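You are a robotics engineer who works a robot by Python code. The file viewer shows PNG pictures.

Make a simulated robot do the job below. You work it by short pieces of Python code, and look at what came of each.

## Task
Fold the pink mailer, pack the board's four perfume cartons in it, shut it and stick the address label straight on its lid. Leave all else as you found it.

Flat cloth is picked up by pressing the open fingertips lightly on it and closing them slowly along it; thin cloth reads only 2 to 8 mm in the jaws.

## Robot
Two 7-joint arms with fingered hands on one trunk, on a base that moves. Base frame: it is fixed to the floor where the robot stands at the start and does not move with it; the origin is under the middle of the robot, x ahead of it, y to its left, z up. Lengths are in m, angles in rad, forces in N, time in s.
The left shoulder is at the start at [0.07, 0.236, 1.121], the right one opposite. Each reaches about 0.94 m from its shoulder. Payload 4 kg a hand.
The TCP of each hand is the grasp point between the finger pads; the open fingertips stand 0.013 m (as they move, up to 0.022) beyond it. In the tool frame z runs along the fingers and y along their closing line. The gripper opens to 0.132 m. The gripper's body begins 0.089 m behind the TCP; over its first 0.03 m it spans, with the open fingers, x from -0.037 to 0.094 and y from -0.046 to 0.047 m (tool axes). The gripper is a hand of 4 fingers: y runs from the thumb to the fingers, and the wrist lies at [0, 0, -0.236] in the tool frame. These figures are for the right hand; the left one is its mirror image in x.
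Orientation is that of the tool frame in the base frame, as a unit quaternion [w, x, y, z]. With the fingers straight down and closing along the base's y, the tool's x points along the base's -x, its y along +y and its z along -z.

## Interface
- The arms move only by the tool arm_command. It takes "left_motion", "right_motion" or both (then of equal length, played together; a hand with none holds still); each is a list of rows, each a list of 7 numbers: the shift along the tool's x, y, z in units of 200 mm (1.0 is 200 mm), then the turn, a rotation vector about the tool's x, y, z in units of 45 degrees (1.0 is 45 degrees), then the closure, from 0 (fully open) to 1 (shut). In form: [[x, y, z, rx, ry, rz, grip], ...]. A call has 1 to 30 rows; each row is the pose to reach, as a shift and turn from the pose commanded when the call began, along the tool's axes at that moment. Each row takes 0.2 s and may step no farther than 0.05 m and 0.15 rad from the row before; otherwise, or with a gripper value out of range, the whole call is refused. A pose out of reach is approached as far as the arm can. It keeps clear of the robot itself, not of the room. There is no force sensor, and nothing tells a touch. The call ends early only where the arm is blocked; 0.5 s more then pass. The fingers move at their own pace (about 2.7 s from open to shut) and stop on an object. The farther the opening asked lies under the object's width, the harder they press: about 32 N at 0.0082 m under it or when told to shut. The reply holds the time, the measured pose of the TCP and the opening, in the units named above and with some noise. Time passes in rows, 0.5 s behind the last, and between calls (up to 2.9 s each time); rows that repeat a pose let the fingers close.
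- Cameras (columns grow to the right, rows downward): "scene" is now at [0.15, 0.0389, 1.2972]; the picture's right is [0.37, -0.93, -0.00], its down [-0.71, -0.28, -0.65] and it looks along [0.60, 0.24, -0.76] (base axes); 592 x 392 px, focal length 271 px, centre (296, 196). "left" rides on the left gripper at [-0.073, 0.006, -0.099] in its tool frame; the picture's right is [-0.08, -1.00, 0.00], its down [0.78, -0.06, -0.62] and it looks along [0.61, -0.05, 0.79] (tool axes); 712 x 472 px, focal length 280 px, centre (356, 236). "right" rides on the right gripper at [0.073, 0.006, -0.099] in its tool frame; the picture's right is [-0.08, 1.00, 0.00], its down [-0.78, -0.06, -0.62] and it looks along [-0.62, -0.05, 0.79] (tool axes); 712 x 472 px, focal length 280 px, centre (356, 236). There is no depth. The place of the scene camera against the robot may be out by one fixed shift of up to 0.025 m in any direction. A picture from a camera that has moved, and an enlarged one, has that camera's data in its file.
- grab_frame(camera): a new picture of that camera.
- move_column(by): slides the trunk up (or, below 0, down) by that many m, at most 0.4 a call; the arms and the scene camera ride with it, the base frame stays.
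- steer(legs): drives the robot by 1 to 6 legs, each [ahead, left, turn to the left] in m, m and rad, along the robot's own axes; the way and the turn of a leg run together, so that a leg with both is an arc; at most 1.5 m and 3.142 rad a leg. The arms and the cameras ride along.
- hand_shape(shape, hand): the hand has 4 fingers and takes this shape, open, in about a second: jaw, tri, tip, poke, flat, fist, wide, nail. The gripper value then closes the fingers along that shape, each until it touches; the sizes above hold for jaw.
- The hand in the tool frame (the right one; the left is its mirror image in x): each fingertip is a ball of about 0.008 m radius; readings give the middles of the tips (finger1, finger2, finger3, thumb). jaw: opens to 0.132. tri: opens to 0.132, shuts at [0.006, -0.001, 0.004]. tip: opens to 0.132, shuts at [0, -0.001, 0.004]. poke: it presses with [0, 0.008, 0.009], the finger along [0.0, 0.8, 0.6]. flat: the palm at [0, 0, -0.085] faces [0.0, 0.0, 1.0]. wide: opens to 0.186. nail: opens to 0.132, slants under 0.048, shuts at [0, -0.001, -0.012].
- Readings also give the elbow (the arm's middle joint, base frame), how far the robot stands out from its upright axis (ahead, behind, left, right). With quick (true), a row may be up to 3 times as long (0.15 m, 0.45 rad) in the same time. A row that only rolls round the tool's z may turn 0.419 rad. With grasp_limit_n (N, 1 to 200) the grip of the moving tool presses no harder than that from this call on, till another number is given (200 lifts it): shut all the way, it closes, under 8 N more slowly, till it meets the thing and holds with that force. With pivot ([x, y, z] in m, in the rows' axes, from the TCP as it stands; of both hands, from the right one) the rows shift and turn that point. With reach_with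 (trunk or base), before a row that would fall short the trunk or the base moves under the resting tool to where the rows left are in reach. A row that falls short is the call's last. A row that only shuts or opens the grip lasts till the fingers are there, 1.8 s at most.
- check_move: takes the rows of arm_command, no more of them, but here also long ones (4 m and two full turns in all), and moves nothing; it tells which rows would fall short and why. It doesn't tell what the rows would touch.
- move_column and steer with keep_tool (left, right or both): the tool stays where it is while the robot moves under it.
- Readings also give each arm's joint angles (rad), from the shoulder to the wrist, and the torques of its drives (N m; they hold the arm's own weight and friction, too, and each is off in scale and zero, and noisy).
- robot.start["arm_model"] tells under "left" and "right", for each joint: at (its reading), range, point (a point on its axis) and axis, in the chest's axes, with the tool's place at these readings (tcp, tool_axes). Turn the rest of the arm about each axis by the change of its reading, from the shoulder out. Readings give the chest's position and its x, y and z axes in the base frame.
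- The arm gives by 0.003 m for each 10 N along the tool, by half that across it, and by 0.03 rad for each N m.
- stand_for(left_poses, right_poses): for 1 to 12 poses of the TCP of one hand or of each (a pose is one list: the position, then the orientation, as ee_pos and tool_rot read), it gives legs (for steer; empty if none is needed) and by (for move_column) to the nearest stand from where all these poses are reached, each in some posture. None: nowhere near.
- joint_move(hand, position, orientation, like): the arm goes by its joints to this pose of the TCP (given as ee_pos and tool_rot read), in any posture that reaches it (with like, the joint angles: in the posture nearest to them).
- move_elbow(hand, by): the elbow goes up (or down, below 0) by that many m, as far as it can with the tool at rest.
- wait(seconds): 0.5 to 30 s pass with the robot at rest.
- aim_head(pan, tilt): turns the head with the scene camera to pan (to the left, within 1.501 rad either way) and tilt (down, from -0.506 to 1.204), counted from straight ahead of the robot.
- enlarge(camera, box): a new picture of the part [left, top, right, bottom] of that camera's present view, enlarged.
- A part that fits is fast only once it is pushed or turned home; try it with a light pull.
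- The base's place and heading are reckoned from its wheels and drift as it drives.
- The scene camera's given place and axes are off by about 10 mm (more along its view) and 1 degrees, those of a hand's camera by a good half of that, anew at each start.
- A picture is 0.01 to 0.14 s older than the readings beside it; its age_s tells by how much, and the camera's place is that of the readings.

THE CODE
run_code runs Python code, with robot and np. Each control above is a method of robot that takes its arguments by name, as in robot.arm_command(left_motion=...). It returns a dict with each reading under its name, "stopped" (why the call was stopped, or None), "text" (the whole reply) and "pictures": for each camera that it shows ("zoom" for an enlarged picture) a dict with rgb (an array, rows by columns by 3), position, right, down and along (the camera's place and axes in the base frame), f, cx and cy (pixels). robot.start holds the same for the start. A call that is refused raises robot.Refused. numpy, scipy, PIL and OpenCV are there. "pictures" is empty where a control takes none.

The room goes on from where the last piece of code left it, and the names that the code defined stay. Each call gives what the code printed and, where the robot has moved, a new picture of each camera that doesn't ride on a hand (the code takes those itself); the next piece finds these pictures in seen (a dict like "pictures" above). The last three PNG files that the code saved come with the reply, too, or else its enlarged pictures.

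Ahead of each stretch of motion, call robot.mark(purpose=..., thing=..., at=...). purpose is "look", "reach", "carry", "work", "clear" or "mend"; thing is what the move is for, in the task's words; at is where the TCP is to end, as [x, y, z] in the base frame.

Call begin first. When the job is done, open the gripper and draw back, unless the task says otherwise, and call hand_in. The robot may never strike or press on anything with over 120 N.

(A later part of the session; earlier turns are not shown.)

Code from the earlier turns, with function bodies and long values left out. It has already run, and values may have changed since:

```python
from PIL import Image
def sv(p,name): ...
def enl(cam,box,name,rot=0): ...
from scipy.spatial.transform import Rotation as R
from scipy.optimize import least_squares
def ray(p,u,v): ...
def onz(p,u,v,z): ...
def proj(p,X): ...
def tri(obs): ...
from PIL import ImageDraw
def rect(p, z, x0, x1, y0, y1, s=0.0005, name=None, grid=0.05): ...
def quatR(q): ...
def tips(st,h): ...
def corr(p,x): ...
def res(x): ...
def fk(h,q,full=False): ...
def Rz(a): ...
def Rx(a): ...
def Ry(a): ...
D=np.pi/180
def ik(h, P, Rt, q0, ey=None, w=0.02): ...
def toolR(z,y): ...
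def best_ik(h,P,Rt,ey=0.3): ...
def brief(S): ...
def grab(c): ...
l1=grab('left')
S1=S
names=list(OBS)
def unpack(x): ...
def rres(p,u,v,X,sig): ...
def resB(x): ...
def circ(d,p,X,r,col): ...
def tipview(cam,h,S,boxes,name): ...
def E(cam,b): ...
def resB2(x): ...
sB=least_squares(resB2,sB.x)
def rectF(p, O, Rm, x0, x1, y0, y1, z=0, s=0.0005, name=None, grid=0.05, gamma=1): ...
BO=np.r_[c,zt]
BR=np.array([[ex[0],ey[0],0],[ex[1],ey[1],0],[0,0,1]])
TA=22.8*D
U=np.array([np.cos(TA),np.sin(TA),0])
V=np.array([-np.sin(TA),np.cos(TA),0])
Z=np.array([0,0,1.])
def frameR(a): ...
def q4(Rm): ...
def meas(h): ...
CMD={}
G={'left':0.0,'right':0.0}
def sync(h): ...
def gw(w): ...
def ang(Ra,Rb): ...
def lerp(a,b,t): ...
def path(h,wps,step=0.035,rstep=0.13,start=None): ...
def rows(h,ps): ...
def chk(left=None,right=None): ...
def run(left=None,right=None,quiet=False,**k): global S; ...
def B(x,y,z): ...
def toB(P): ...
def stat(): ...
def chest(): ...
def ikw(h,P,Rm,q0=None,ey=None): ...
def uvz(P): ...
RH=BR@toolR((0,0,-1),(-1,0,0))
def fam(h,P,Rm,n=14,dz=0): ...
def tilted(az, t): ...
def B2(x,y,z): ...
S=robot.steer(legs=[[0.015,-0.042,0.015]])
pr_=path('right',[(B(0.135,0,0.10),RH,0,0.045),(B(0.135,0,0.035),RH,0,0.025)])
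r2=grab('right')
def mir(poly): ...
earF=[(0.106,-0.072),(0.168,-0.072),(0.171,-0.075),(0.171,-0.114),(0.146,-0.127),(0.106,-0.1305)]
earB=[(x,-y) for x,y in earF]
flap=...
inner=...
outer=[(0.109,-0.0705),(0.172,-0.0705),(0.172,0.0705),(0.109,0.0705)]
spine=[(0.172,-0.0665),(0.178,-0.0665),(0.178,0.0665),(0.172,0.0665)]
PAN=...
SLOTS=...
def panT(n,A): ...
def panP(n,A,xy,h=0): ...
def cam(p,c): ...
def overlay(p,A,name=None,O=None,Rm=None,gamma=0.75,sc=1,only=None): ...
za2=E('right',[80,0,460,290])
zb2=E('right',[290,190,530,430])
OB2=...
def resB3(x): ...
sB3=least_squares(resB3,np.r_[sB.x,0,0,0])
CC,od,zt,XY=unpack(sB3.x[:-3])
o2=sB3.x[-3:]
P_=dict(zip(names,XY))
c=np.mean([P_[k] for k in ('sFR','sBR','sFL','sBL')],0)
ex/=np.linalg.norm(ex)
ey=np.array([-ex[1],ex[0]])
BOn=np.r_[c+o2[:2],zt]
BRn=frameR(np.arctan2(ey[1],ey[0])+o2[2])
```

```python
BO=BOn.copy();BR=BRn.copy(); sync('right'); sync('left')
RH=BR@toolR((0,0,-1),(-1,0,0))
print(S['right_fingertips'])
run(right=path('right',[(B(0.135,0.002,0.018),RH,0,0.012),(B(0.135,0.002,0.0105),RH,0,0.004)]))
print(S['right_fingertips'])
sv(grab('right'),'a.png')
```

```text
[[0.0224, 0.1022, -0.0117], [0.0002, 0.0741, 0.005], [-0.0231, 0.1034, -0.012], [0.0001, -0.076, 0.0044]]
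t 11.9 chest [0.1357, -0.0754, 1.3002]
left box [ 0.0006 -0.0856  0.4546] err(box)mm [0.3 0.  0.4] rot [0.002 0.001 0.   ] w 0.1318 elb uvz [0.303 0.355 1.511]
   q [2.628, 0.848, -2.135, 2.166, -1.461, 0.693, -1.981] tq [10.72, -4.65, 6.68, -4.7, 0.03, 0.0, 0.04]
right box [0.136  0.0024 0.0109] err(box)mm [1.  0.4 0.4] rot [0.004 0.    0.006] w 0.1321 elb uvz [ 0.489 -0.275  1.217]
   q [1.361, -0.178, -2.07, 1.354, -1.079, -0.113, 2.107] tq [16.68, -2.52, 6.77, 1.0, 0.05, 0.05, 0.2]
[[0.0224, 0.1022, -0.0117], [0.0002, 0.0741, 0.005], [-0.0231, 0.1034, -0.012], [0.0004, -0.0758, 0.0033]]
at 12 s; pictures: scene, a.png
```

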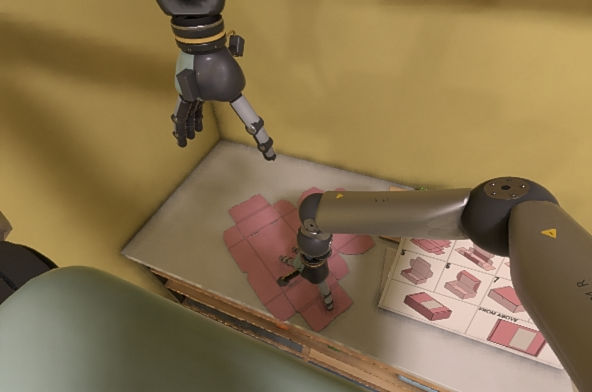

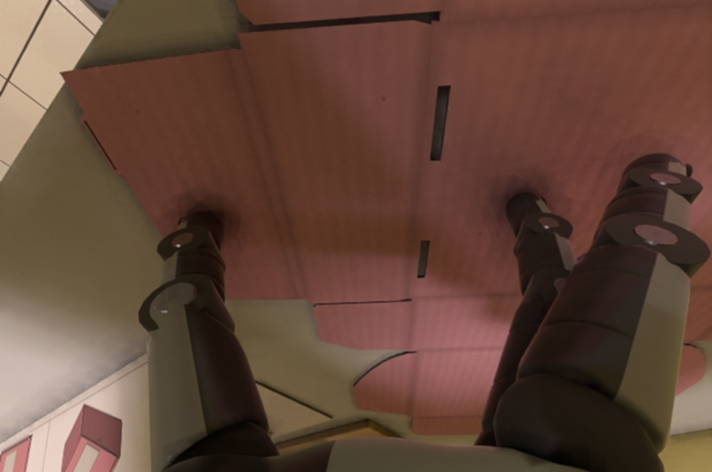

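```python
run(right=path('right',[(B(0.135,0.002,0.008),RH,0,0.004)]))
print(S['right_fingertips'])
```

```text
t 12.6 chest [0.1356, -0.0768, 1.2992]
left box [ 0.0009 -0.086   0.4544] err(box)mm [ 0.6 -0.4  0.2] rot [0.002 0.001 0.   ] w 0.1318 elb uvz [0.303 0.351 1.509]
   q [2.627, 0.848, -2.136, 2.164, -1.461, 0.691, -1.983] tq [10.84, -5.67, 6.53, -5.3, -0.02, 0.07, -0.11]
right box [0.1358 0.0029 0.0106] err(box)mm [0.8 0.9 2.6] rot [0.006 0.004 0.006] w 0.132 elb uvz [ 0.489 -0.277  1.216]
   q [1.36, -0.178, -2.072, 1.351, -1.075, -0.113, 2.103] tq [15.22, -2.17, 4.41, 1.16, -0.1, -0.02, 0.18]
[[0.0224, 0.1022, -0.0117], [0.0002, 0.0741, 0.005], [-0.0231, 0.1034, -0.012], [-0.0004, -0.0781, 0.0026]]
at 13 s; pictures: scene
```

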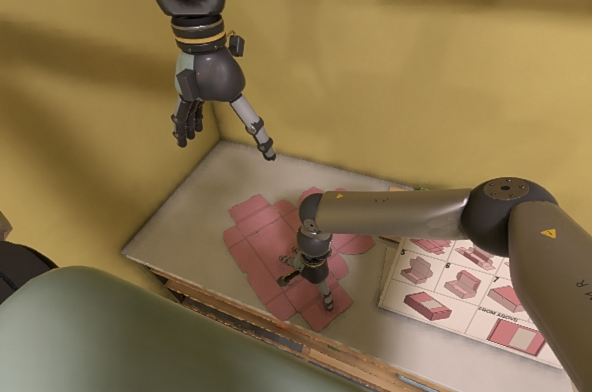

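```python
ZT=0.7515
BO2=0.509*U+0.07*V+BO[2]*Z; BR2=frameR(TA)
def ease(n): t=np.arange(1,n+1)/n; return t*t*(3-2*t)
a0=np.arctan2(BR[1,1],BR[0,1]); pr_=[]
N=24
for t in ease(N):
    O=BO+(BO2-BO)*t; Rm=frameR(a0+(TA-a0)*t)
    pr_.append((O+Rm@np.array([0.135,0.002,0.008]),Rm@toolR((0,0,-1),(-1,0,0)),0))
sync('left')
def thumb_off(w): return np.array([0,-(w/2+0.010),0.004])
def TH(X,Rm,w): return X-Rm@thumb_off(w)
RLf=BR2@tilted(45,50); wL=0.06
tgt=(TH(B2(-0.06,-0.175,0.035),RLf,wL),RLf,gw(wL)); stt=(CMD['left'][0],CMD['left'][1],0)
tt=np.arange(1,N+1)/N; tt=0.6*tt+0.4*ease(N)
pl_=[lerp(stt,tgt,t) for t in tt]
print(ang(stt[1],tgt[1])/N*1.2)
t=chk(left=pl_,right=pr_)
```

```text
0.12147809389436068
left hand would fall short: row 6, 7, 8, 9, 10, 11, 12, 13, 14, 15, 16, 17, 18, 19, 20, 21, 22, 23, 24 (row 6: joint 4, 5 at its end (1 is at the shoulder); short by 0.012 m and 0.07 rad; another posture of the arm reaches the last pose; with reach_with the robot looks for a place from which the rows are in reach)
left fingertips at the last pose, as now bent (base frame): [[0.318, 0.199, 0.875], [0.326, 0.22, 0.875], [0.335, 0.241, 0.875], [0.236, 0.257, 0.761]]
right fingertips at the last pose, as now bent (base frame): [[0.435, 0.224, 0.772], [0.468, 0.207, 0.755], [0.478, 0.242, 0.772], [
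at 13 s; pictures: scene
```

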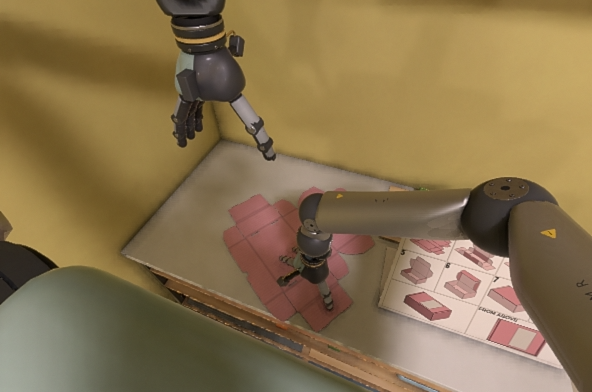

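```python
def bez(pts,t):
    pts=[np.array(p,float) for p in pts]
    while len(pts)>1: pts=[a+(b-a)*t for a,b in zip(pts[:-1],pts[1:])]
    return pts[0]
def sm(t,a,b): x=np.clip((t-a)/(b-a),0,1); return x*x*(3-2*x)
pl_=[]
R0=BR2@tilted(180,0); dR=R.from_matrix(R0.T@stt[1]).as_rotvec()
for t in tt:
    P=bez([stt[0],B2(-0.12,0.06,0.22),B2(-0.07,-0.06,0.13),tgt[0]],t)
    Rm=BR2@tilted(180-135*min(1,t/0.92),50*sm(t,0.35,1.08)/sm(1,0.35,1.08))@R.from_rotvec(dR*(1-t)).as_matrix()
    pl_.append((P,Rm,gw(wL)*t))
def maxstep(h,ps):
    a=[(CMD[h][0],CMD[h][1])]+[p[:2] for p in ps]
    return max(np.linalg.norm(x[0]-y[0]) for x,y in zip(a,a[1:])),max(ang(x[1],y[1]) for x,y in zip(a,a[1:]))
print(maxstep('left',pl_),maxstep('right',pr_))
t=chk(left=pl_,right=pr_)
```

```text
(np.float64(0.023670453361126324), np.float64(0.15115049423873855)) (np.float64(0.0027940700908196635), np.float64(0.03494459008003611))
left hand would fall short: row 12, 13, 14, 15, 16, 17, 18, 19, 20, 21, 22, 23, 24 (row 12: joint 3, 7 at its end (1 is at the shoulder); short by 0.021 m and 0.14 rad; another posture of the arm reaches the last pose; with reach_with the robot looks for a place from which the rows are in reach)
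left fingertips at the last pose, as now bent (base frame): [[0.318, 0.199, 0.875], [0.326, 0.22, 0.875], [0.335, 0.241, 0.875], [0.236, 0.257, 0.761]]
right fingertips at the last pose, as now bent (base frame): [[0.435, 0.224, 0.772], [0.468, 0.207, 0.755], [0.478, 0.242, 0.772], [0.527, 0.068, 0.757
at 13 s; pictures: scene
```

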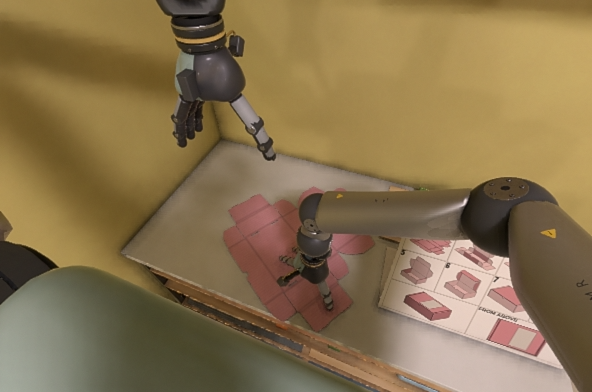

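```python
N=30
pr_=[]
for t in list(ease(22))+[1]*8:
    O=BO+(BO2-BO)*t; Rm=frameR(a0+(TA-a0)*t)
    pr_.append((O+Rm@np.array([0.135,0.002,0.008]),Rm@toolR((0,0,-1),(-1,0,0)),0))
pl_=[]
for t in np.arange(1,N+1)/N:
    P=bez([stt[0],B2(-0.12,0.04,0.22),B2(-0.07,-0.08,0.13),tgt[0]],0.6*t+0.4*sm(t,0,1))
    Rm=BR2@tilted(180+225*t,50*np.clip((t-0.5)/0.5,0,1))@R.from_rotvec(dR*(1-t)).as_matrix()
    pl_.append((P,Rm,gw(wL)*t))
print(maxstep('left',pl_),maxstep('right',pr_))
t=chk(left=pl_,right=pr_)
```

```text
(np.float64(0.018928435851737913), np.float64(0.14341546147183376)) (np.float64(0.0030480389223294722), np.float64(0.03810455844184194))
left hand would fall short: row 24, 25, 26, 27, 28, 29, 30 (row 24: joint 3, 4, 7 at its end (1 is at the shoulder); short by 0.005 m and 2.217 rad; another posture of the arm reaches the last pose; with reach_with the robot looks for a place from which the rows are in reach)
left fingertips at the last pose, as now bent (base frame): [[0.318, 0.199, 0.875], [0.326, 0.22, 0.875], [0.335, 0.241, 0.875], [0.236, 0.257, 0.761]]
right fingertips at the last pose, as now bent (base frame): [[0.435, 0.224, 0.772], [0.468, 0.207, 0.755], [0.478, 0.242, 0.772], [0.527, 0.068, 0.757]]
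at 13 s; pictures: scene
```

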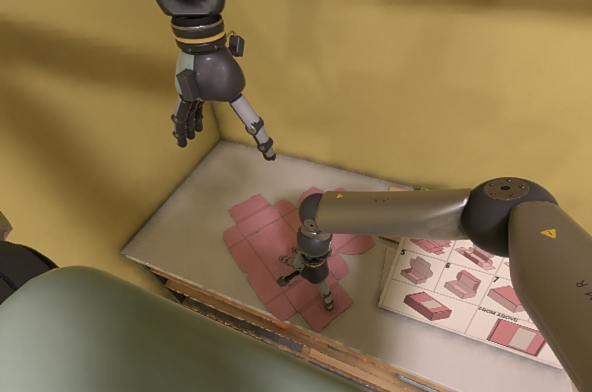

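```python
def rows(h,ps):
    P0,R0=CMD[h]; out=[]; prev=np.zeros(3)
    for P,Rm,g in ps:
        rv=R.from_matrix(R0.T@Rm).as_rotvec(); a=np.linalg.norm(rv)
        if a>1e-6:
            alt=rv*(a-2*np.pi)/a
            if np.linalg.norm(alt-prev)<np.linalg.norm(rv-prev): rv=alt
        prev=rv
        out.append([*map(float,R0.T@(P-P0)/0.2),*map(float,rv/(np.pi/4)),float(np.clip(g,0,1))])
    return out
rw=np.array(rows('left',pl_)); print(np.linalg.norm(np.diff(rw[:,3:6],axis=0),axis=1).max()*np.pi/4)
t=chk(left=pl_,right=pr_)
```

```text
0.2161122366784527
every row is in reach
left fingertips at the last pose, as now bent (base frame): [[0.318, 0.199, 0.875], [0.326, 0.22, 0.875], [0.335, 0.241, 0.875], [0.236, 0.257, 0.761]]
right fingertips at the last pose, as now bent (base frame): [[0.435, 0.224, 0.772], [0.468, 0.207, 0.755], [0.478, 0.242, 0.772], [0.527, 0.068, 0.757]]
at 13 s; pictures: scene
```

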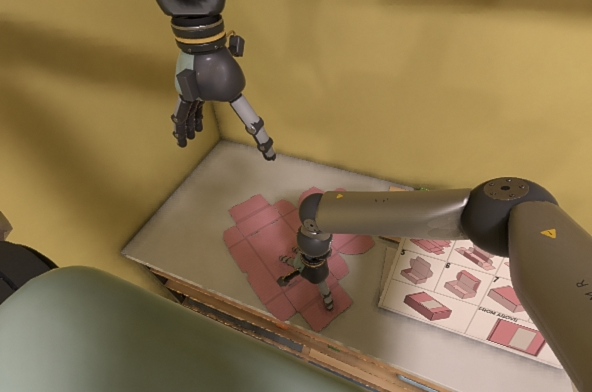

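```python
robot.mark(purpose='work',thing='pink mailer',at=list(pr_[-1][0]))
try:
    ok=run(left=pl_,right=pr_,quiet=True)
except robot.Refused as e:
    print('refused',e)
    ok=run(left=pl_[:18],right=pr_[:18],quiet=True) and run(left=pl_[18:],right=pr_[18:],quiet=True)
BO=BO2.copy();BR=BR2.copy(); stat(); print(S['left_fingertips'],S['right_fingertips'])
l3=grab('left');r3=grab('right');s3=grab('scene')
overlay(cam(l3,'l'),{},'a.png',sc=1.4);overlay(cam(r3,'r'),{},'b.png',sc=1.4);
```

```text
t 19.8 chest [0.1341, -0.0745, 1.2986]
left box [-0.0424 -0.1586  0.0674] err(box)mm [ 1.6  0.4 -0.8] rot [-0.006  0.001 -0.   ] w 0.0606 elb uvz [0.185 0.457 1.247]
   q [0.7, 1.494, -2.253, 2.271, 0.59, -0.084, 0.585] tq [1.07, 9.88, 1.47, 5.51, 0.88, 0.71, -0.07]
right box [0.1327 0.0032 0.0116] err(box)mm [-2.3  1.2  3.6] rot [ 0.004 -0.001  0.003] w 0.1317 elb uvz [ 0.5   -0.296  1.236]
   q [1.449, -0.115, -2.176, 1.468, -0.97, -0.068, 1.595] tq [16.17, -0.76, 3.58, 0.68, -0.44, -0.13, 0.06]
[[-0.0226, 0.0382, 0.005], [-0.0005, 0.0387, 0.0049], [0.0223, 0.0377, 0.0049], [-0.0003, -0.0404, 0.0041]] [[0.0224, 0.1022, -0.0117], [0.0002, 0.0741, 0.005], [-0.0231, 0.1034, -0.012], [-0.0005, -0.0752, 0.0039]]
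at 20 s; pictures: scene, a.png, b.png
```

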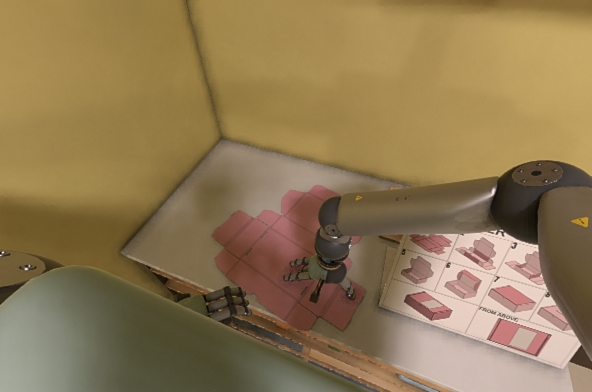

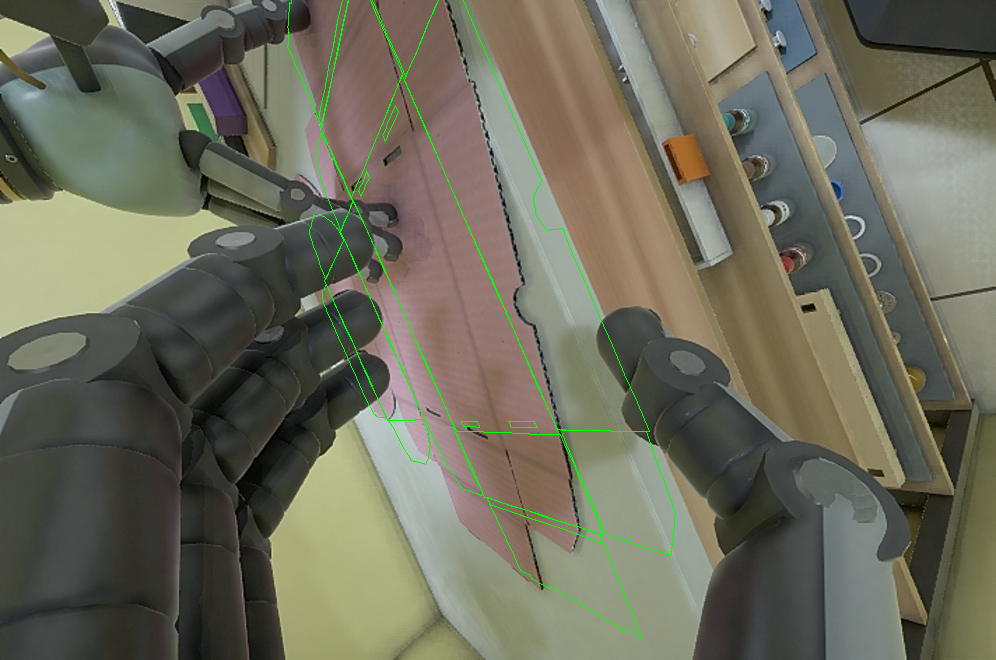

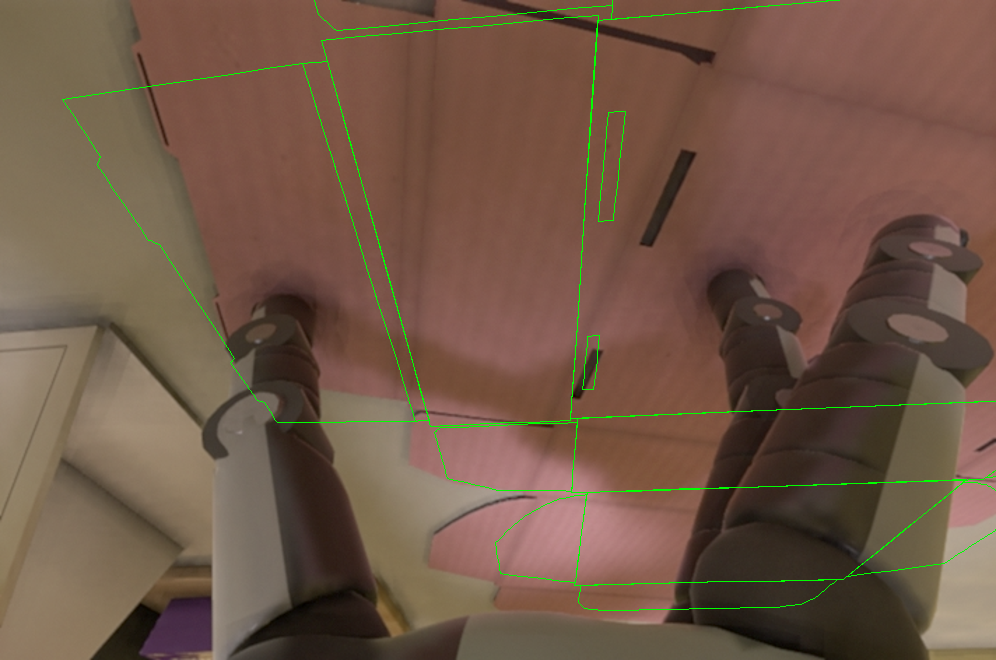

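```python
# rescale template by the refined scale
K=0.993
PAN={n:(v[0],None if v[1] is None else (v[1][0]*K,v[1][1]*K),v[2],[(x*K,y*K) for x,y in v[3]]) for n,v in PAN.items()}
SLOTS=[[(x*K,y*K) for x,y in s] for s in SLOTS]
FT={'sFR':('base',(0.102,-0.0363)),'sBR':('base',(0.102,0.0363)),'sFL':('base',(-0.102,-0.0363)),'sBL':('base',(-0.102,0.0363)),
'iFR':('iR',(0.2384,-0.0627)),'iBR':('iR',(0.2384,0.0627)),'iFL':('iL',(-0.2384,-0.0627)),'iBL':('iL',(-0.2384,0.0627)),
'cFR':('base',(0.107,-0.070)),'cFL':('base',(-0.107,-0.070)),'cBR':('base',(0.107,0.070)),'cBL':('base',(-0.107,0.070)),
'fR':('fR',(0.1515,0.2385)),'fL':('fL',(-0.1515,0.2385)),'wFR':('front',(0.1055,-0.1305)),'wFL':('front',(-0.1055,-0.1305))}
def fitpose(obs,A=None,free=(),setit=True,fz=False):
    global BO,BR
    A=dict(A or {}); a=np.arctan2(BR[1,1],BR[0,1])
    def f(x):
        AA=dict(A); AA.update(zip(free,x[4:])); O=np.r_[x[:2],x[3]]; Rm=frameR(x[2]); r=[]
        for n,p,u,v in obs:
            pn,xy=FT[n] if isinstance(n,str) else n
            X=O+Rm@panP(pn,AA,xy)[0]; r+=rres(p,u,v,X,0.001)
        return np.r_[r,(x[3]-ZT)/(0.003 if fz else 0.0001),(x[4:]-[A.get(k,0) for k in free])/100,(x[:2]-BO[:2])/0.1,(x[2]-a)/1]
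    s=least_squares(f,np.r_[BO[:2],a,ZT,[A.get(k,0) for k in free]]); x=s.x
    A.update(zip(free,x[4:]))
    print('pose uvz',uvz(np.r_[x[:2],x[3]]),'yaw rel table %.1f'%((x[2]-TA)/D),'shift(box)',np.round(toB(np.r_[x[:2],x[3]])*1000,1),{k:round(float(A[k]),1) for k in free},'res mm',np.round(np.linalg.norm(s.fun[:3*len(obs)].reshape(-1,3),axis=1),1))
    if setit: BO=np.r_[x[:2],x[3]]; BR=frameR(x[2])
    return A
cr3=cam(r3,'r');cl3=cam(l3,'l');cs3=cam(s3,'s')
fitpose([('sFR',cr3,668/1.4,199/1.4),('cFR',cr3,712/1.4,57/1.4),('sBR',cr3,587/1.4,374/1.4),('fR',cr3,428/1.4,567/1.4),('iFL',cl3,543/1.4,589/1.4),('sFR',cl3,392/1.4,156/1.4),('iFL',cs3,213,239),('iBL',cs3,238,210),('iFR',cs3,343,331)],fz=True)
overlay(cl3,{},'a.png',sc=1.4);overlay(cr3,{},'b.png',sc=1.4);
print(toB(tips(S,'right')))
```

```text
pose uvz [0.543 0.072 0.753] yaw rel table -14.5 shift(box) [-2.2 34.3 -0.4] {} res mm [2.4 2.2 2.5 1.8 3.2 2.4 9.5 3.  1.3]
[[ 0.0452 -0.0439  0.0235]
 [ 0.0667 -0.0153  0.0069]
 [ 0.0325 -0.0002  0.024 ]
 [ 0.211   0.0232  0.0082]]
at 20 s; pictures: a.png, b.png
```

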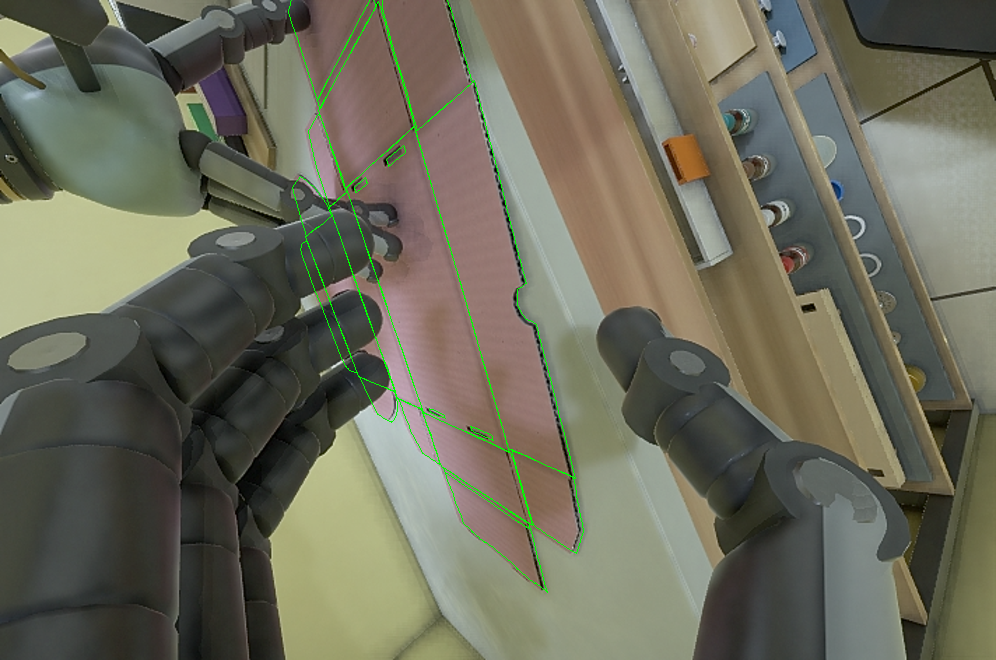

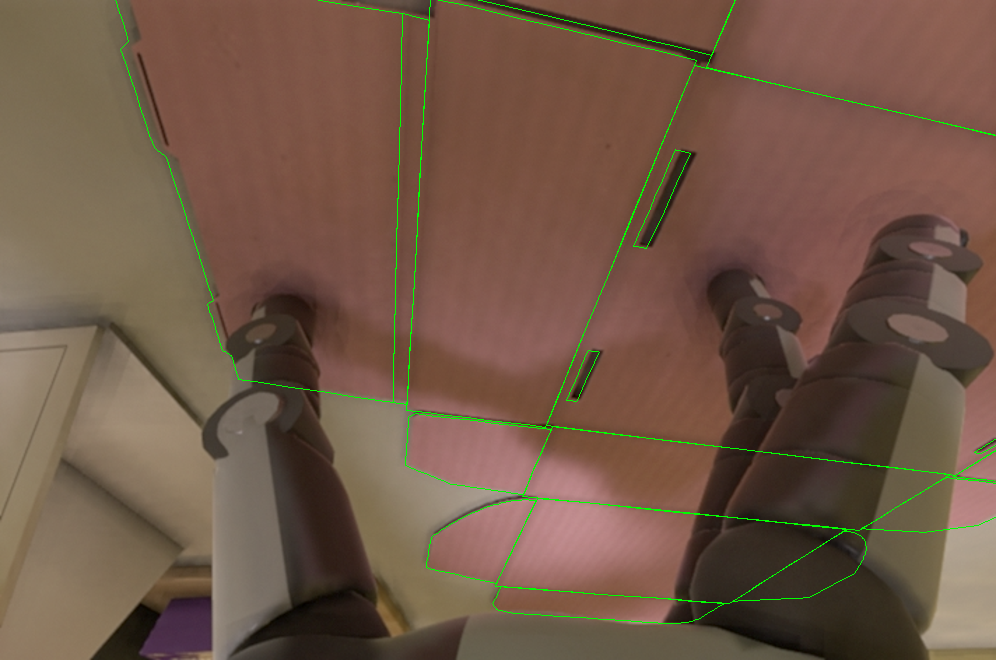

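```python
def toolpt(p,h,u,v,xp,S_=None):
    S_=S_ or S
    P=np.array(S_[h+'_ee_pos']);Rm=quatR(S_[h+'_tool_rot']).as_matrix()
    o,d=ray(p,u,v); o=Rm.T@(o-P); d=Rm.T@d; return o+d*(xp-o[0])/d[0]
print('w=.06 thumb dip',toolpt(cl3,'left',684/1.4,362/1.4,-0.0105),'pip',toolpt(cl3,'left',838/1.4,495/1.4,-0.012))
print('finger dip',toolpt(cl3,'left',235/1.4,239/1.4,-0.033),'pip',toolpt(cl3,'left',48/1.4,352/1.4,-0.034))
cl1=cam(l1,'l')
print('open thumb dip',toolpt(cl1,'left',570,264,-0.0105,S1),'pip',toolpt(cl1,'left',593,349,-0.012,S1))
print('finger dip',toolpt(cl1,'left',82,172,-0.033,S1),'pip',toolpt(cl1,'left',12,254,-0.034,S1))
p=enl('left',[20,0,300,185],'a.png')
p=enl('left',[350,170,470,280],'b.png')
p=enl('scene',[270,225,370,310],'c.png')
```

```text
w=.06 thumb dip [-0.0105 -0.0407 -0.0157] pip [-0.012  -0.0536 -0.0488]
finger dip [-0.033   0.0553 -0.013 ] pip [-0.034   0.0591 -0.0476]
open thumb dip [-0.0105 -0.0684 -0.0198] pip [-0.012  -0.0539 -0.0501]
finger dip [-0.033   0.0662 -0.0223] pip [-0.034   0.0542 -0.0518]
at 20 s; pictures: a.png, b.png, c.png
```

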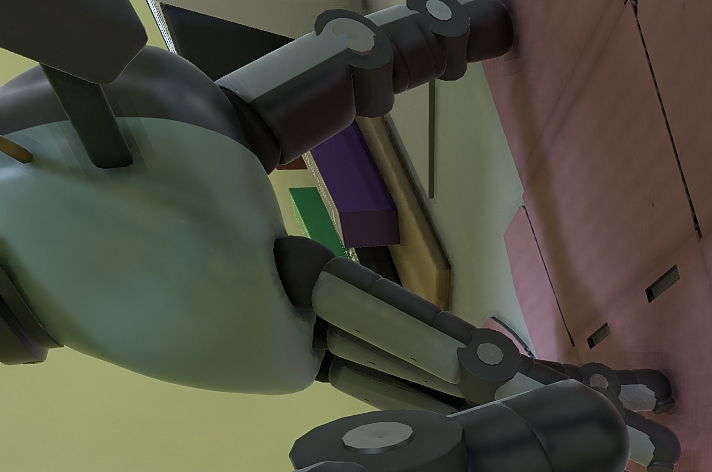

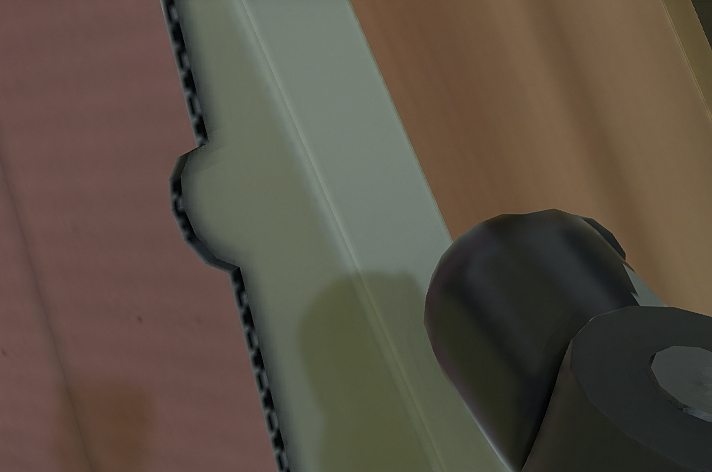

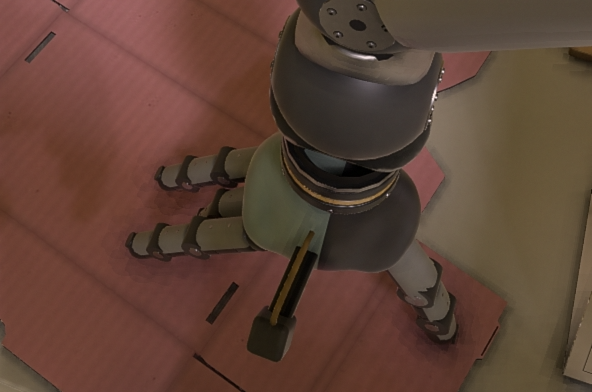

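```python
sync('left'); BO[2]=ZT; BO2[2]=ZT
RLp=tilted(40,0); pL=np.array([-0.10,0.0,0.0])
robot.mark(purpose='mend',thing='pink mailer',at=list(B(-0.10,0,0.009)))
pl_=path('left',[(B(-0.10,-0.03,0.05),BR@tilted(40,8),0,0.03),(B(-0.10,0,0.022),BR@RLp,0,0.02),(B(-0.10,0,0.009),BR@RLp,0,0.006)])
Pr,Rr=CMD['right']
pr_=[(Pr,Rr,0)]*(len(pl_)-2)+[(Pr+[0,0,0.0011],Rr,0),(Pr+[0,0,0.0022],Rr,0)]
a0=np.arctan2(BR[1,1],BR[0,1]); pl2=[]
for t in ease(9):
    O=BO+(BO2-BO)*t; Rm=frameR(a0+(TA-a0)*t)
    pl2.append((O+Rm@np.array([-0.10,0,0.009]),Rm@RLp,0))
t=chk(left=pl_+pl2,right=pr_)
if t.startswith('every'):
    run(left=pl_,right=pr_); print(S['left_fingertips'])
```

```text
every row is in reach
left fingertips at the last pose, as now bent (base frame): [[0.426, 0.316, 0.758], [0.438, 0.336, 0.758], [0.447, 0.357, 0.758], [0.367, 0.373, 0.759]]
right fingertips at the last pose, as now bent (base frame): [[0.435, 0.224, 0.774], [0.468, 0.207, 0.757], [0.478, 0.242, 0.775], [0.526, 0.07, 0.758]]
t 22.9 chest [0.1353, -0.0765, 1.2971]
left box [-0.1001 -0.0007  0.013 ] err(box)mm [-0.1 -0.7  4. ] rot [ 0.011 -0.001  0.002] w 0.1322 elb uvz [0.394 0.355 1.206]
   q [1.213, 0.878, -1.761, 1.658, -1.11, -0.272, 1.19] tq [14.28, 3.62, 7.4, 0.66, 0.52, 0.02, -0.1]
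right box [0.1415 0.0036 0.0134] err(box)mm [0.6 0.6 1.5] rot [ 0.004 -0.002  0.005] w 0.1319 elb uvz [ 0.499 -0.297  1.239]
   q [1.456, -0.112, -2.171, 1.482, -0.977, -0.072, 1.6] tq [16.76, -1.17, 4.95, 0.74, -0.21, 0.18, 0.16]
[[-0.023, 0.0745, 0.0049], [0.0003, 0.0735, 0.0053], [0.0234, 0.0737, 0.0053], [0.0003, -0.077, 0.0027]]
at 23 s; pictures: scene
```

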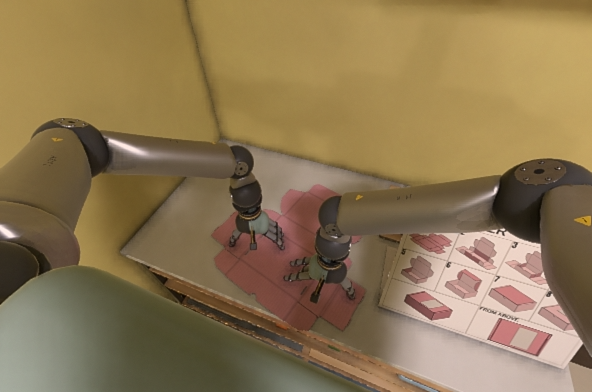

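```python
robot.mark(purpose='work',thing='pink mailer',at=list(pl2[-1][0]))
Pr,Rr=CMD['right']
run(left=pl2,right=[(Pr,Rr,0)])
BO=BO2.copy();BR=BR2.copy()
l4=grab('left');r4=grab('right');s4=grab('scene')
overlay(cam(l4,'l'),{},'a.png',sc=1.4);overlay(cam(r4,'r'),{},'b.png',sc=1.4);
```

```text
t 25.2 chest [0.1357, -0.0764, 1.2973]
left box [-0.0861 -0.0562  0.0125] err(box)mm [-0.   1.5  3.5] rot [ 0.006  0.002 -0.005] w 0.1315 elb uvz [0.366 0.383 1.204]
   q [1.162, 0.979, -1.761, 1.85, -1.105, -0.367, 1.506] tq [10.0, 4.99, 4.95, 2.1, -0.36, 0.66, 0.04]
right box [0.1414 0.0036 0.0135] err(box)mm [0.5 0.6 1.6] rot [0.004 0.    0.007] w 0.1319 elb uvz [ 0.499 -0.297  1.239]
   q [1.456, -0.112, -2.173, 1.482, -0.976, -0.072, 1.597] tq [17.06, -1.1, 4.91, 0.72, -0.19, 0.06, 0.28]
at 25 s; pictures: scene, a.png, b.png
```

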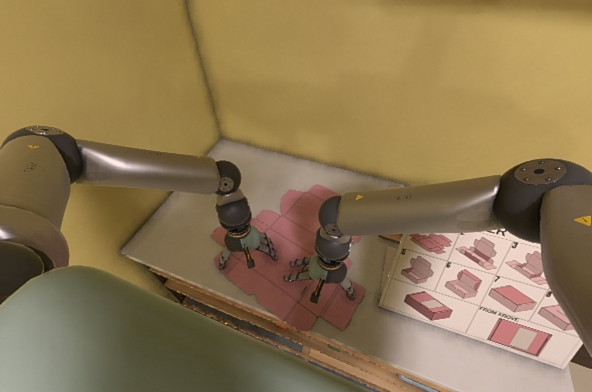

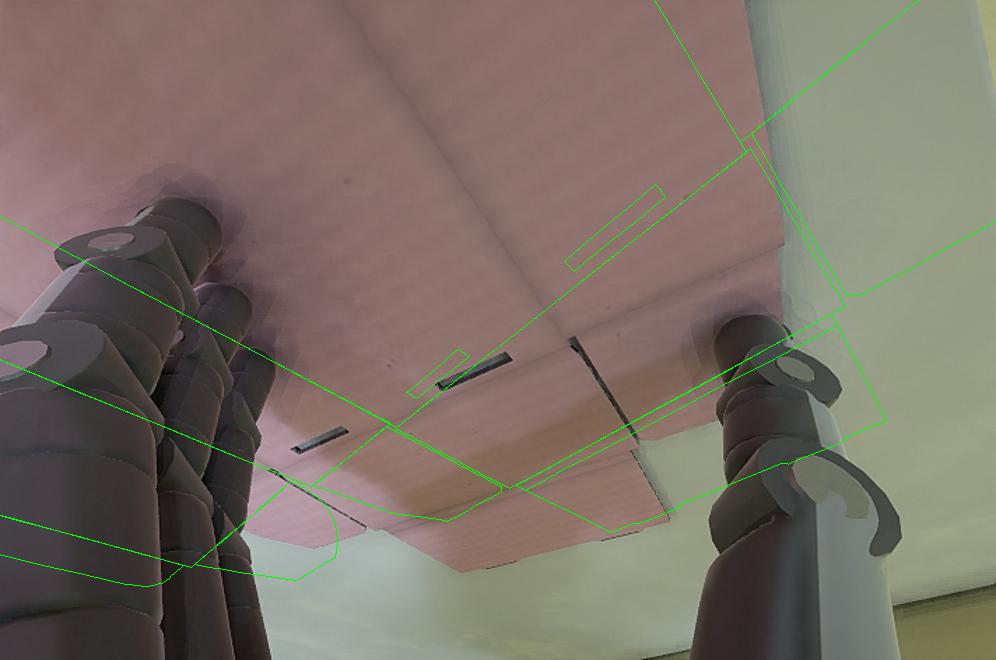

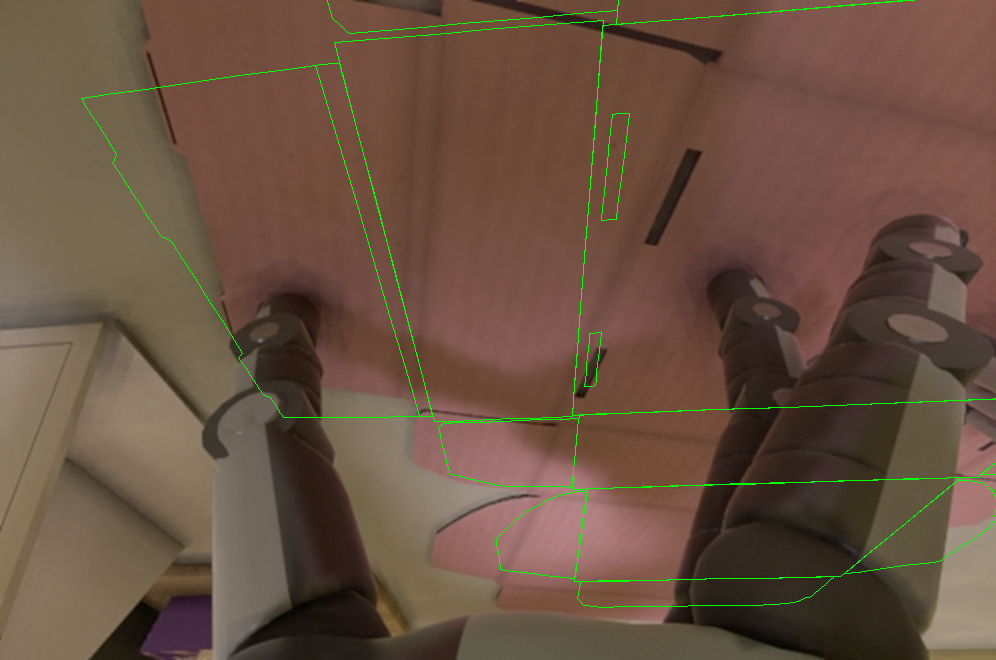

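```python
cr4=cam(r4,'r');cl4=cam(l4,'l');cs4=cam(s4,'s')
fitpose([('sFR',cr4,674/1.4,199/1.4),('cFR',cr4,718/1.4,56/1.4),('sBR',cr4,591/1.4,374/1.4),('fR',cr4,431/1.4,566/1.4),('iFL',cl4,669/1.4,519/1.4),('iBL',cl4,463/1.4,572/1.4),('sFL',cl4,476/1.4,371/1.4),('sBL',cl4,321/1.4,440/1.4),('cFL',cl4,573/1.4,339/1.4),('cBL',cl4,271/1.4,470/1.4)])
sync('left')
wL=0.06; RLf=BR@tilted(75,45)
def TL_(x,y,z,Rm=None,w=None,st=0.03):
    Rm=RLf if Rm is None else Rm; w=wL if w is None else w
    return (TH(B(x,y,z),Rm,w),Rm,gw(w),st)
Pl,Rl=CMD['left']
pl_=path('left',[(Pl+[0,0,0.03],BR@tilted(57,8),0.1,0.02),TL_(-0.06,-0.15,0.03),TL_(-0.055,-0.143,0.014,st=0.012),TL_(-0.055,-0.142,0.0075,st=0.004)])
RH=BR@toolR((0,0,-1),(-1,0,0)); Pr,Rr=CMD['right']
pr_=path('right',[(Pr+[0,0,0.008],Rr,0),(B(0.135,0.0,0.02),RH,0),(B(0.135,0.0,0.0095),RH,0,0.004)])
t=chk(left=pl_,right=pr_)
if t.startswith('every'):
    robot.mark(purpose='reach',thing='pink mailer: front wall',at=list(pl_[-1][0]))
    run(left=pl_,right=pr_); print(S['left_fingertips'],toB(tips(S,'left')))
    l5=grab('left'); overlay(cam(l5,'l'),{},'a.png',sc=1.4); z5=enl('left',[380,170,530,270],'b.png')
```

```text
pose uvz [0.544 0.074 0.751] yaw rel table -14.9 shift(box) [-3.8 34.9 -0. ] {} res mm [2.1 1.7 2.1 4.2 1.3 0.8 1.3 2.  2.  3.3]
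every row is in reach
left fingertips at the last pose, as now bent (base frame): [[0.402, 0.281, 0.838], [0.404, 0.304, 0.838], [0.406, 0.327, 0.838], [0.298, 0.316, 0.733]]
right fingertips at the last pose, as now bent (base frame): [[0.454, 0.244, 0.772], [0.481, 0.219, 0.755], [0.5, 0.251, 0.772], [0.502, 0.072, 0.755]]
t 28.1 chest [0.1359, -0.0764, 1.296]
left box [-0.0475 -0.1197  0.0364] err(box)mm [ 0.9 -2.2 -2.2] rot [ 0.002 -0.     0.004] w 0.058 elb uvz [0.201 0.447 1.222]
   q [0.618, 1.41, -1.957, 2.168, 0.503, -0.335, 0.895] tq [4.39, 10.17, 3.64, 4.52, 0.84, 0.41, -0.04]
right box [ 0.1352 -0.0002  0.0121] err(box)mm [ 0.2 -0.2  2.6] rot [0.002 0.002 0.004] w 0.1319 elb uvz [ 0.499 -0.296  1.225]
   q [1.407, -0.106, -2.11, 1.447, -1.033, -0.105, 1.82] tq [15.95, -1.6, 5.04, 1.1, 0.27, -0.12, 0.15]
[[-0.0234, 0.0383, 0.0049], [0.0008, 0.0385, 0.0045], [0.0224, 0.038, 0.0055], [0.0008, -0.0372, 0.003]] [[-0.0171 -0.0961  0.0601]
 [-0.0405 -0.0901  0.0605]
 [-0.0613 -0.0843  0.0595]
 [-0.0544 -0.1428  0.0079]]
at 28 s; pictures: scene, a.png, b.png
```

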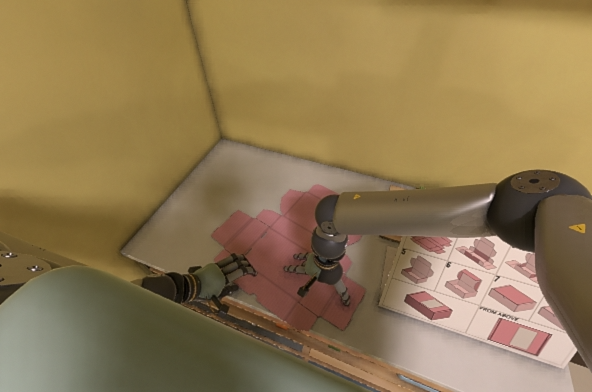

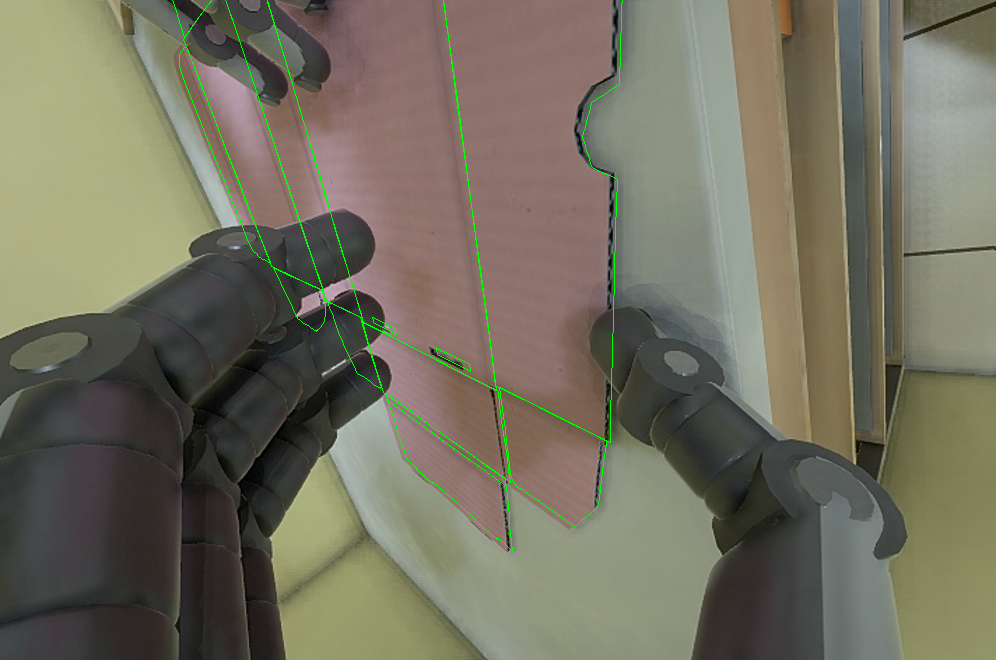

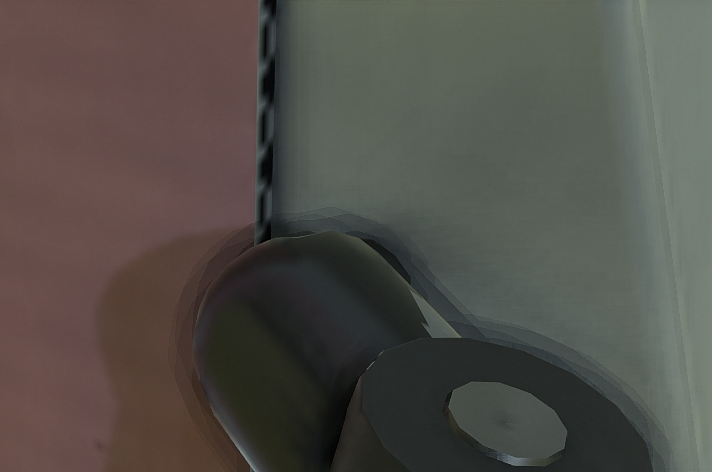

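```python
CMD['left']=(CMD['left'][0]+BR@np.array([0,-0.0015,-0.0035]),CMD['left'][1])
robot.mark(purpose='work',thing='pink mailer: front wall',at=list(TL_(-0.055,-0.127,0.005)[0]))
def hold(h): return [(CMD[h][0],CMD[h][1],G[h])]
run(left=path('left',[TL_(-0.055,-0.127,0.005,st=0.004)]),right=hold('right')); print(S['left_fingertips'][3],toB(tips(S,'left'))[3])
l6=grab('left'); overlay(cam(l6,'l'),{},'a.png',sc=1.4); z5=enl('left',[380,170,530,270],'b.png')
```

```text
t 29.6 chest [0.134, -0.0763, 1.2964]
left box [-0.0476 -0.1062  0.0396] err(box)mm [ 0.8 -3.8  3.5] rot [-0.009  0.003  0.003] w 0.0611 elb uvz [0.209 0.449 1.221]
   q [0.648, 1.401, -1.929, 2.169, 0.438, -0.367, 0.932] tq [5.31, 8.27, 4.51, 3.47, 0.97, 0.63, -0.01]
right box [0.1356 0.001  0.0127] err(box)mm [0.6 1.  3.2] rot [ 0.004 -0.    -0.002] w 0.1315 elb uvz [ 0.5   -0.297  1.223]
   q [1.405, -0.108, -2.11, 1.44, -1.037, -0.103, 1.822] tq [15.24, -1.88, 5.78, 2.0, 0.52, 0.27, 0.18]
[-0.0008, -0.0402, 0.0047] [-0.0534 -0.131   0.0081]
at 30 s; pictures: scene, a.png, b.png
```

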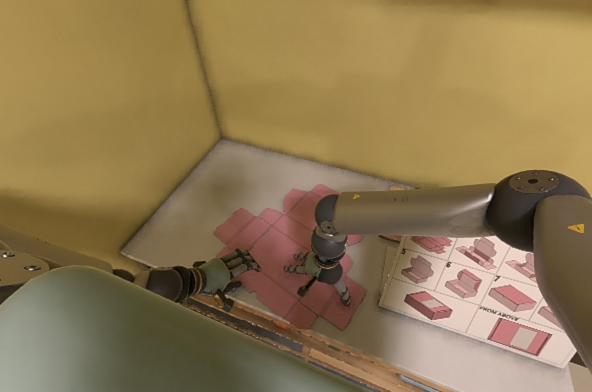

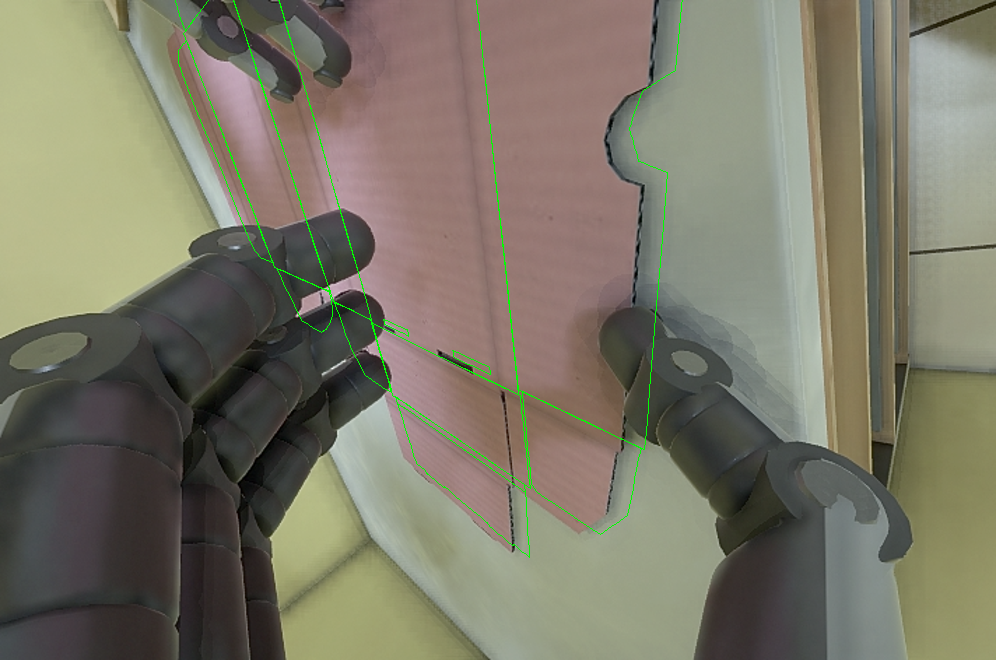

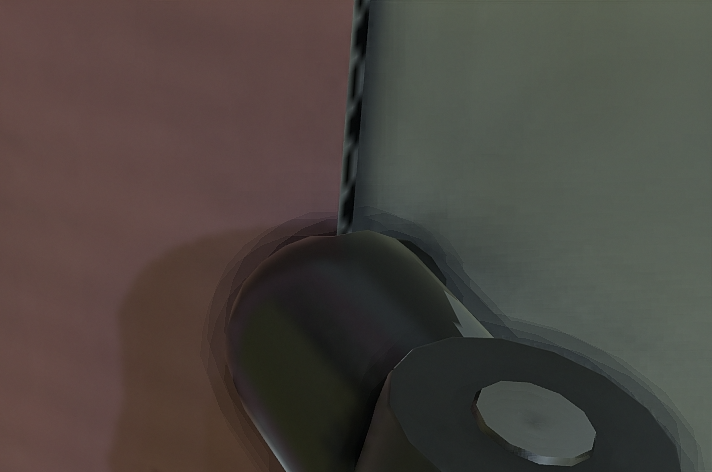

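```python
def enlg(cam_,box,name,g=0.6):
    p=E(cam_,box); Image.fromarray(np.clip((p['rgb']/255.)**g*255,0,255).astype(np.uint8)).save(name); return p
za6=enlg('left',[150,0,270,80],'a.png')
r6=grab('right'); Image.fromarray(np.clip((r6['rgb']/255.)**.6*255,0,255).astype(np.uint8)).save('b.png')
zc6=enlg('scene',[185,245,285,311],'c.png')
```

```text
at 30 s; pictures: a.png, b.png, c.png
```

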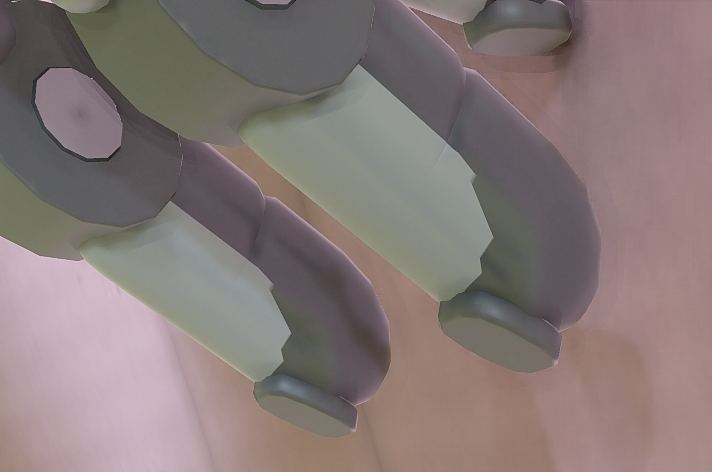

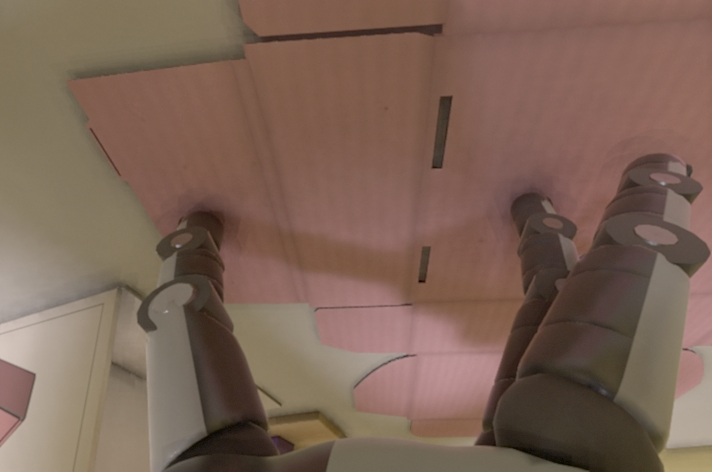

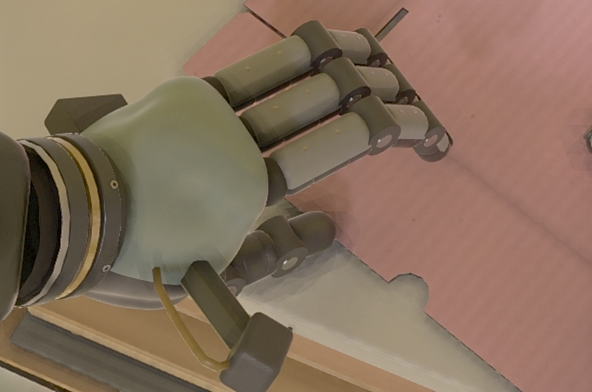

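```python
Pr,Rr=CMD['right']
pr_=[(Pr-[0,0,0.0015],Rr,0),(Pr-[0,0,0.003],Rr,0)]
pl_=hold('left')+path('left',[TL_(-0.055,-0.129,0.008,BR@tilted(75,50),st=0.003),TL_(-0.055,-0.1285,0.013,BR@tilted(75,55),st=0.003),TL_(-0.055,-0.1265,0.022,BR@tilted(75,55),st=0.003)])
run(left=pl_,right=pr_); print(S['left_fingertips'][3],toB(tips(S,'left'))[3])
l7=grab('left'); overlay(cam(l7,'l'),{},'a.png',sc=1.4); z5=enlg('left',[380,170,530,270],'b.png')
```

```text
t 32.4 chest [0.1345, -0.0762, 1.2951]
left box [-0.0494 -0.1085  0.0583] err(box)mm [ 0.5 -1.   1.3] rot [-0.003 -0.001  0.004] w 0.0596 elb uvz [0.201 0.449 1.214]
   q [0.546, 1.395, -1.962, 2.128, 0.705, -0.182, 0.836] tq [3.39, 12.0, 3.31, 4.53, 1.24, 0.78, -0.01]
right box [0.1353 0.0013 0.0124] err(box)mm [0.3 1.3 5.9] rot [ 0.002  0.004 -0.   ] w 0.1316 elb uvz [ 0.497 -0.296  1.224]
   q [1.405, -0.105, -2.108, 1.445, -1.031, -0.108, 1.822] tq [13.24, -1.06, 3.88, 1.85, 0.12, 0.18, 0.12]
[0.0001, -0.0392, 0.0032] [-0.0546 -0.1277  0.0244]
at 32 s; pictures: scene, a.png, b.png
```

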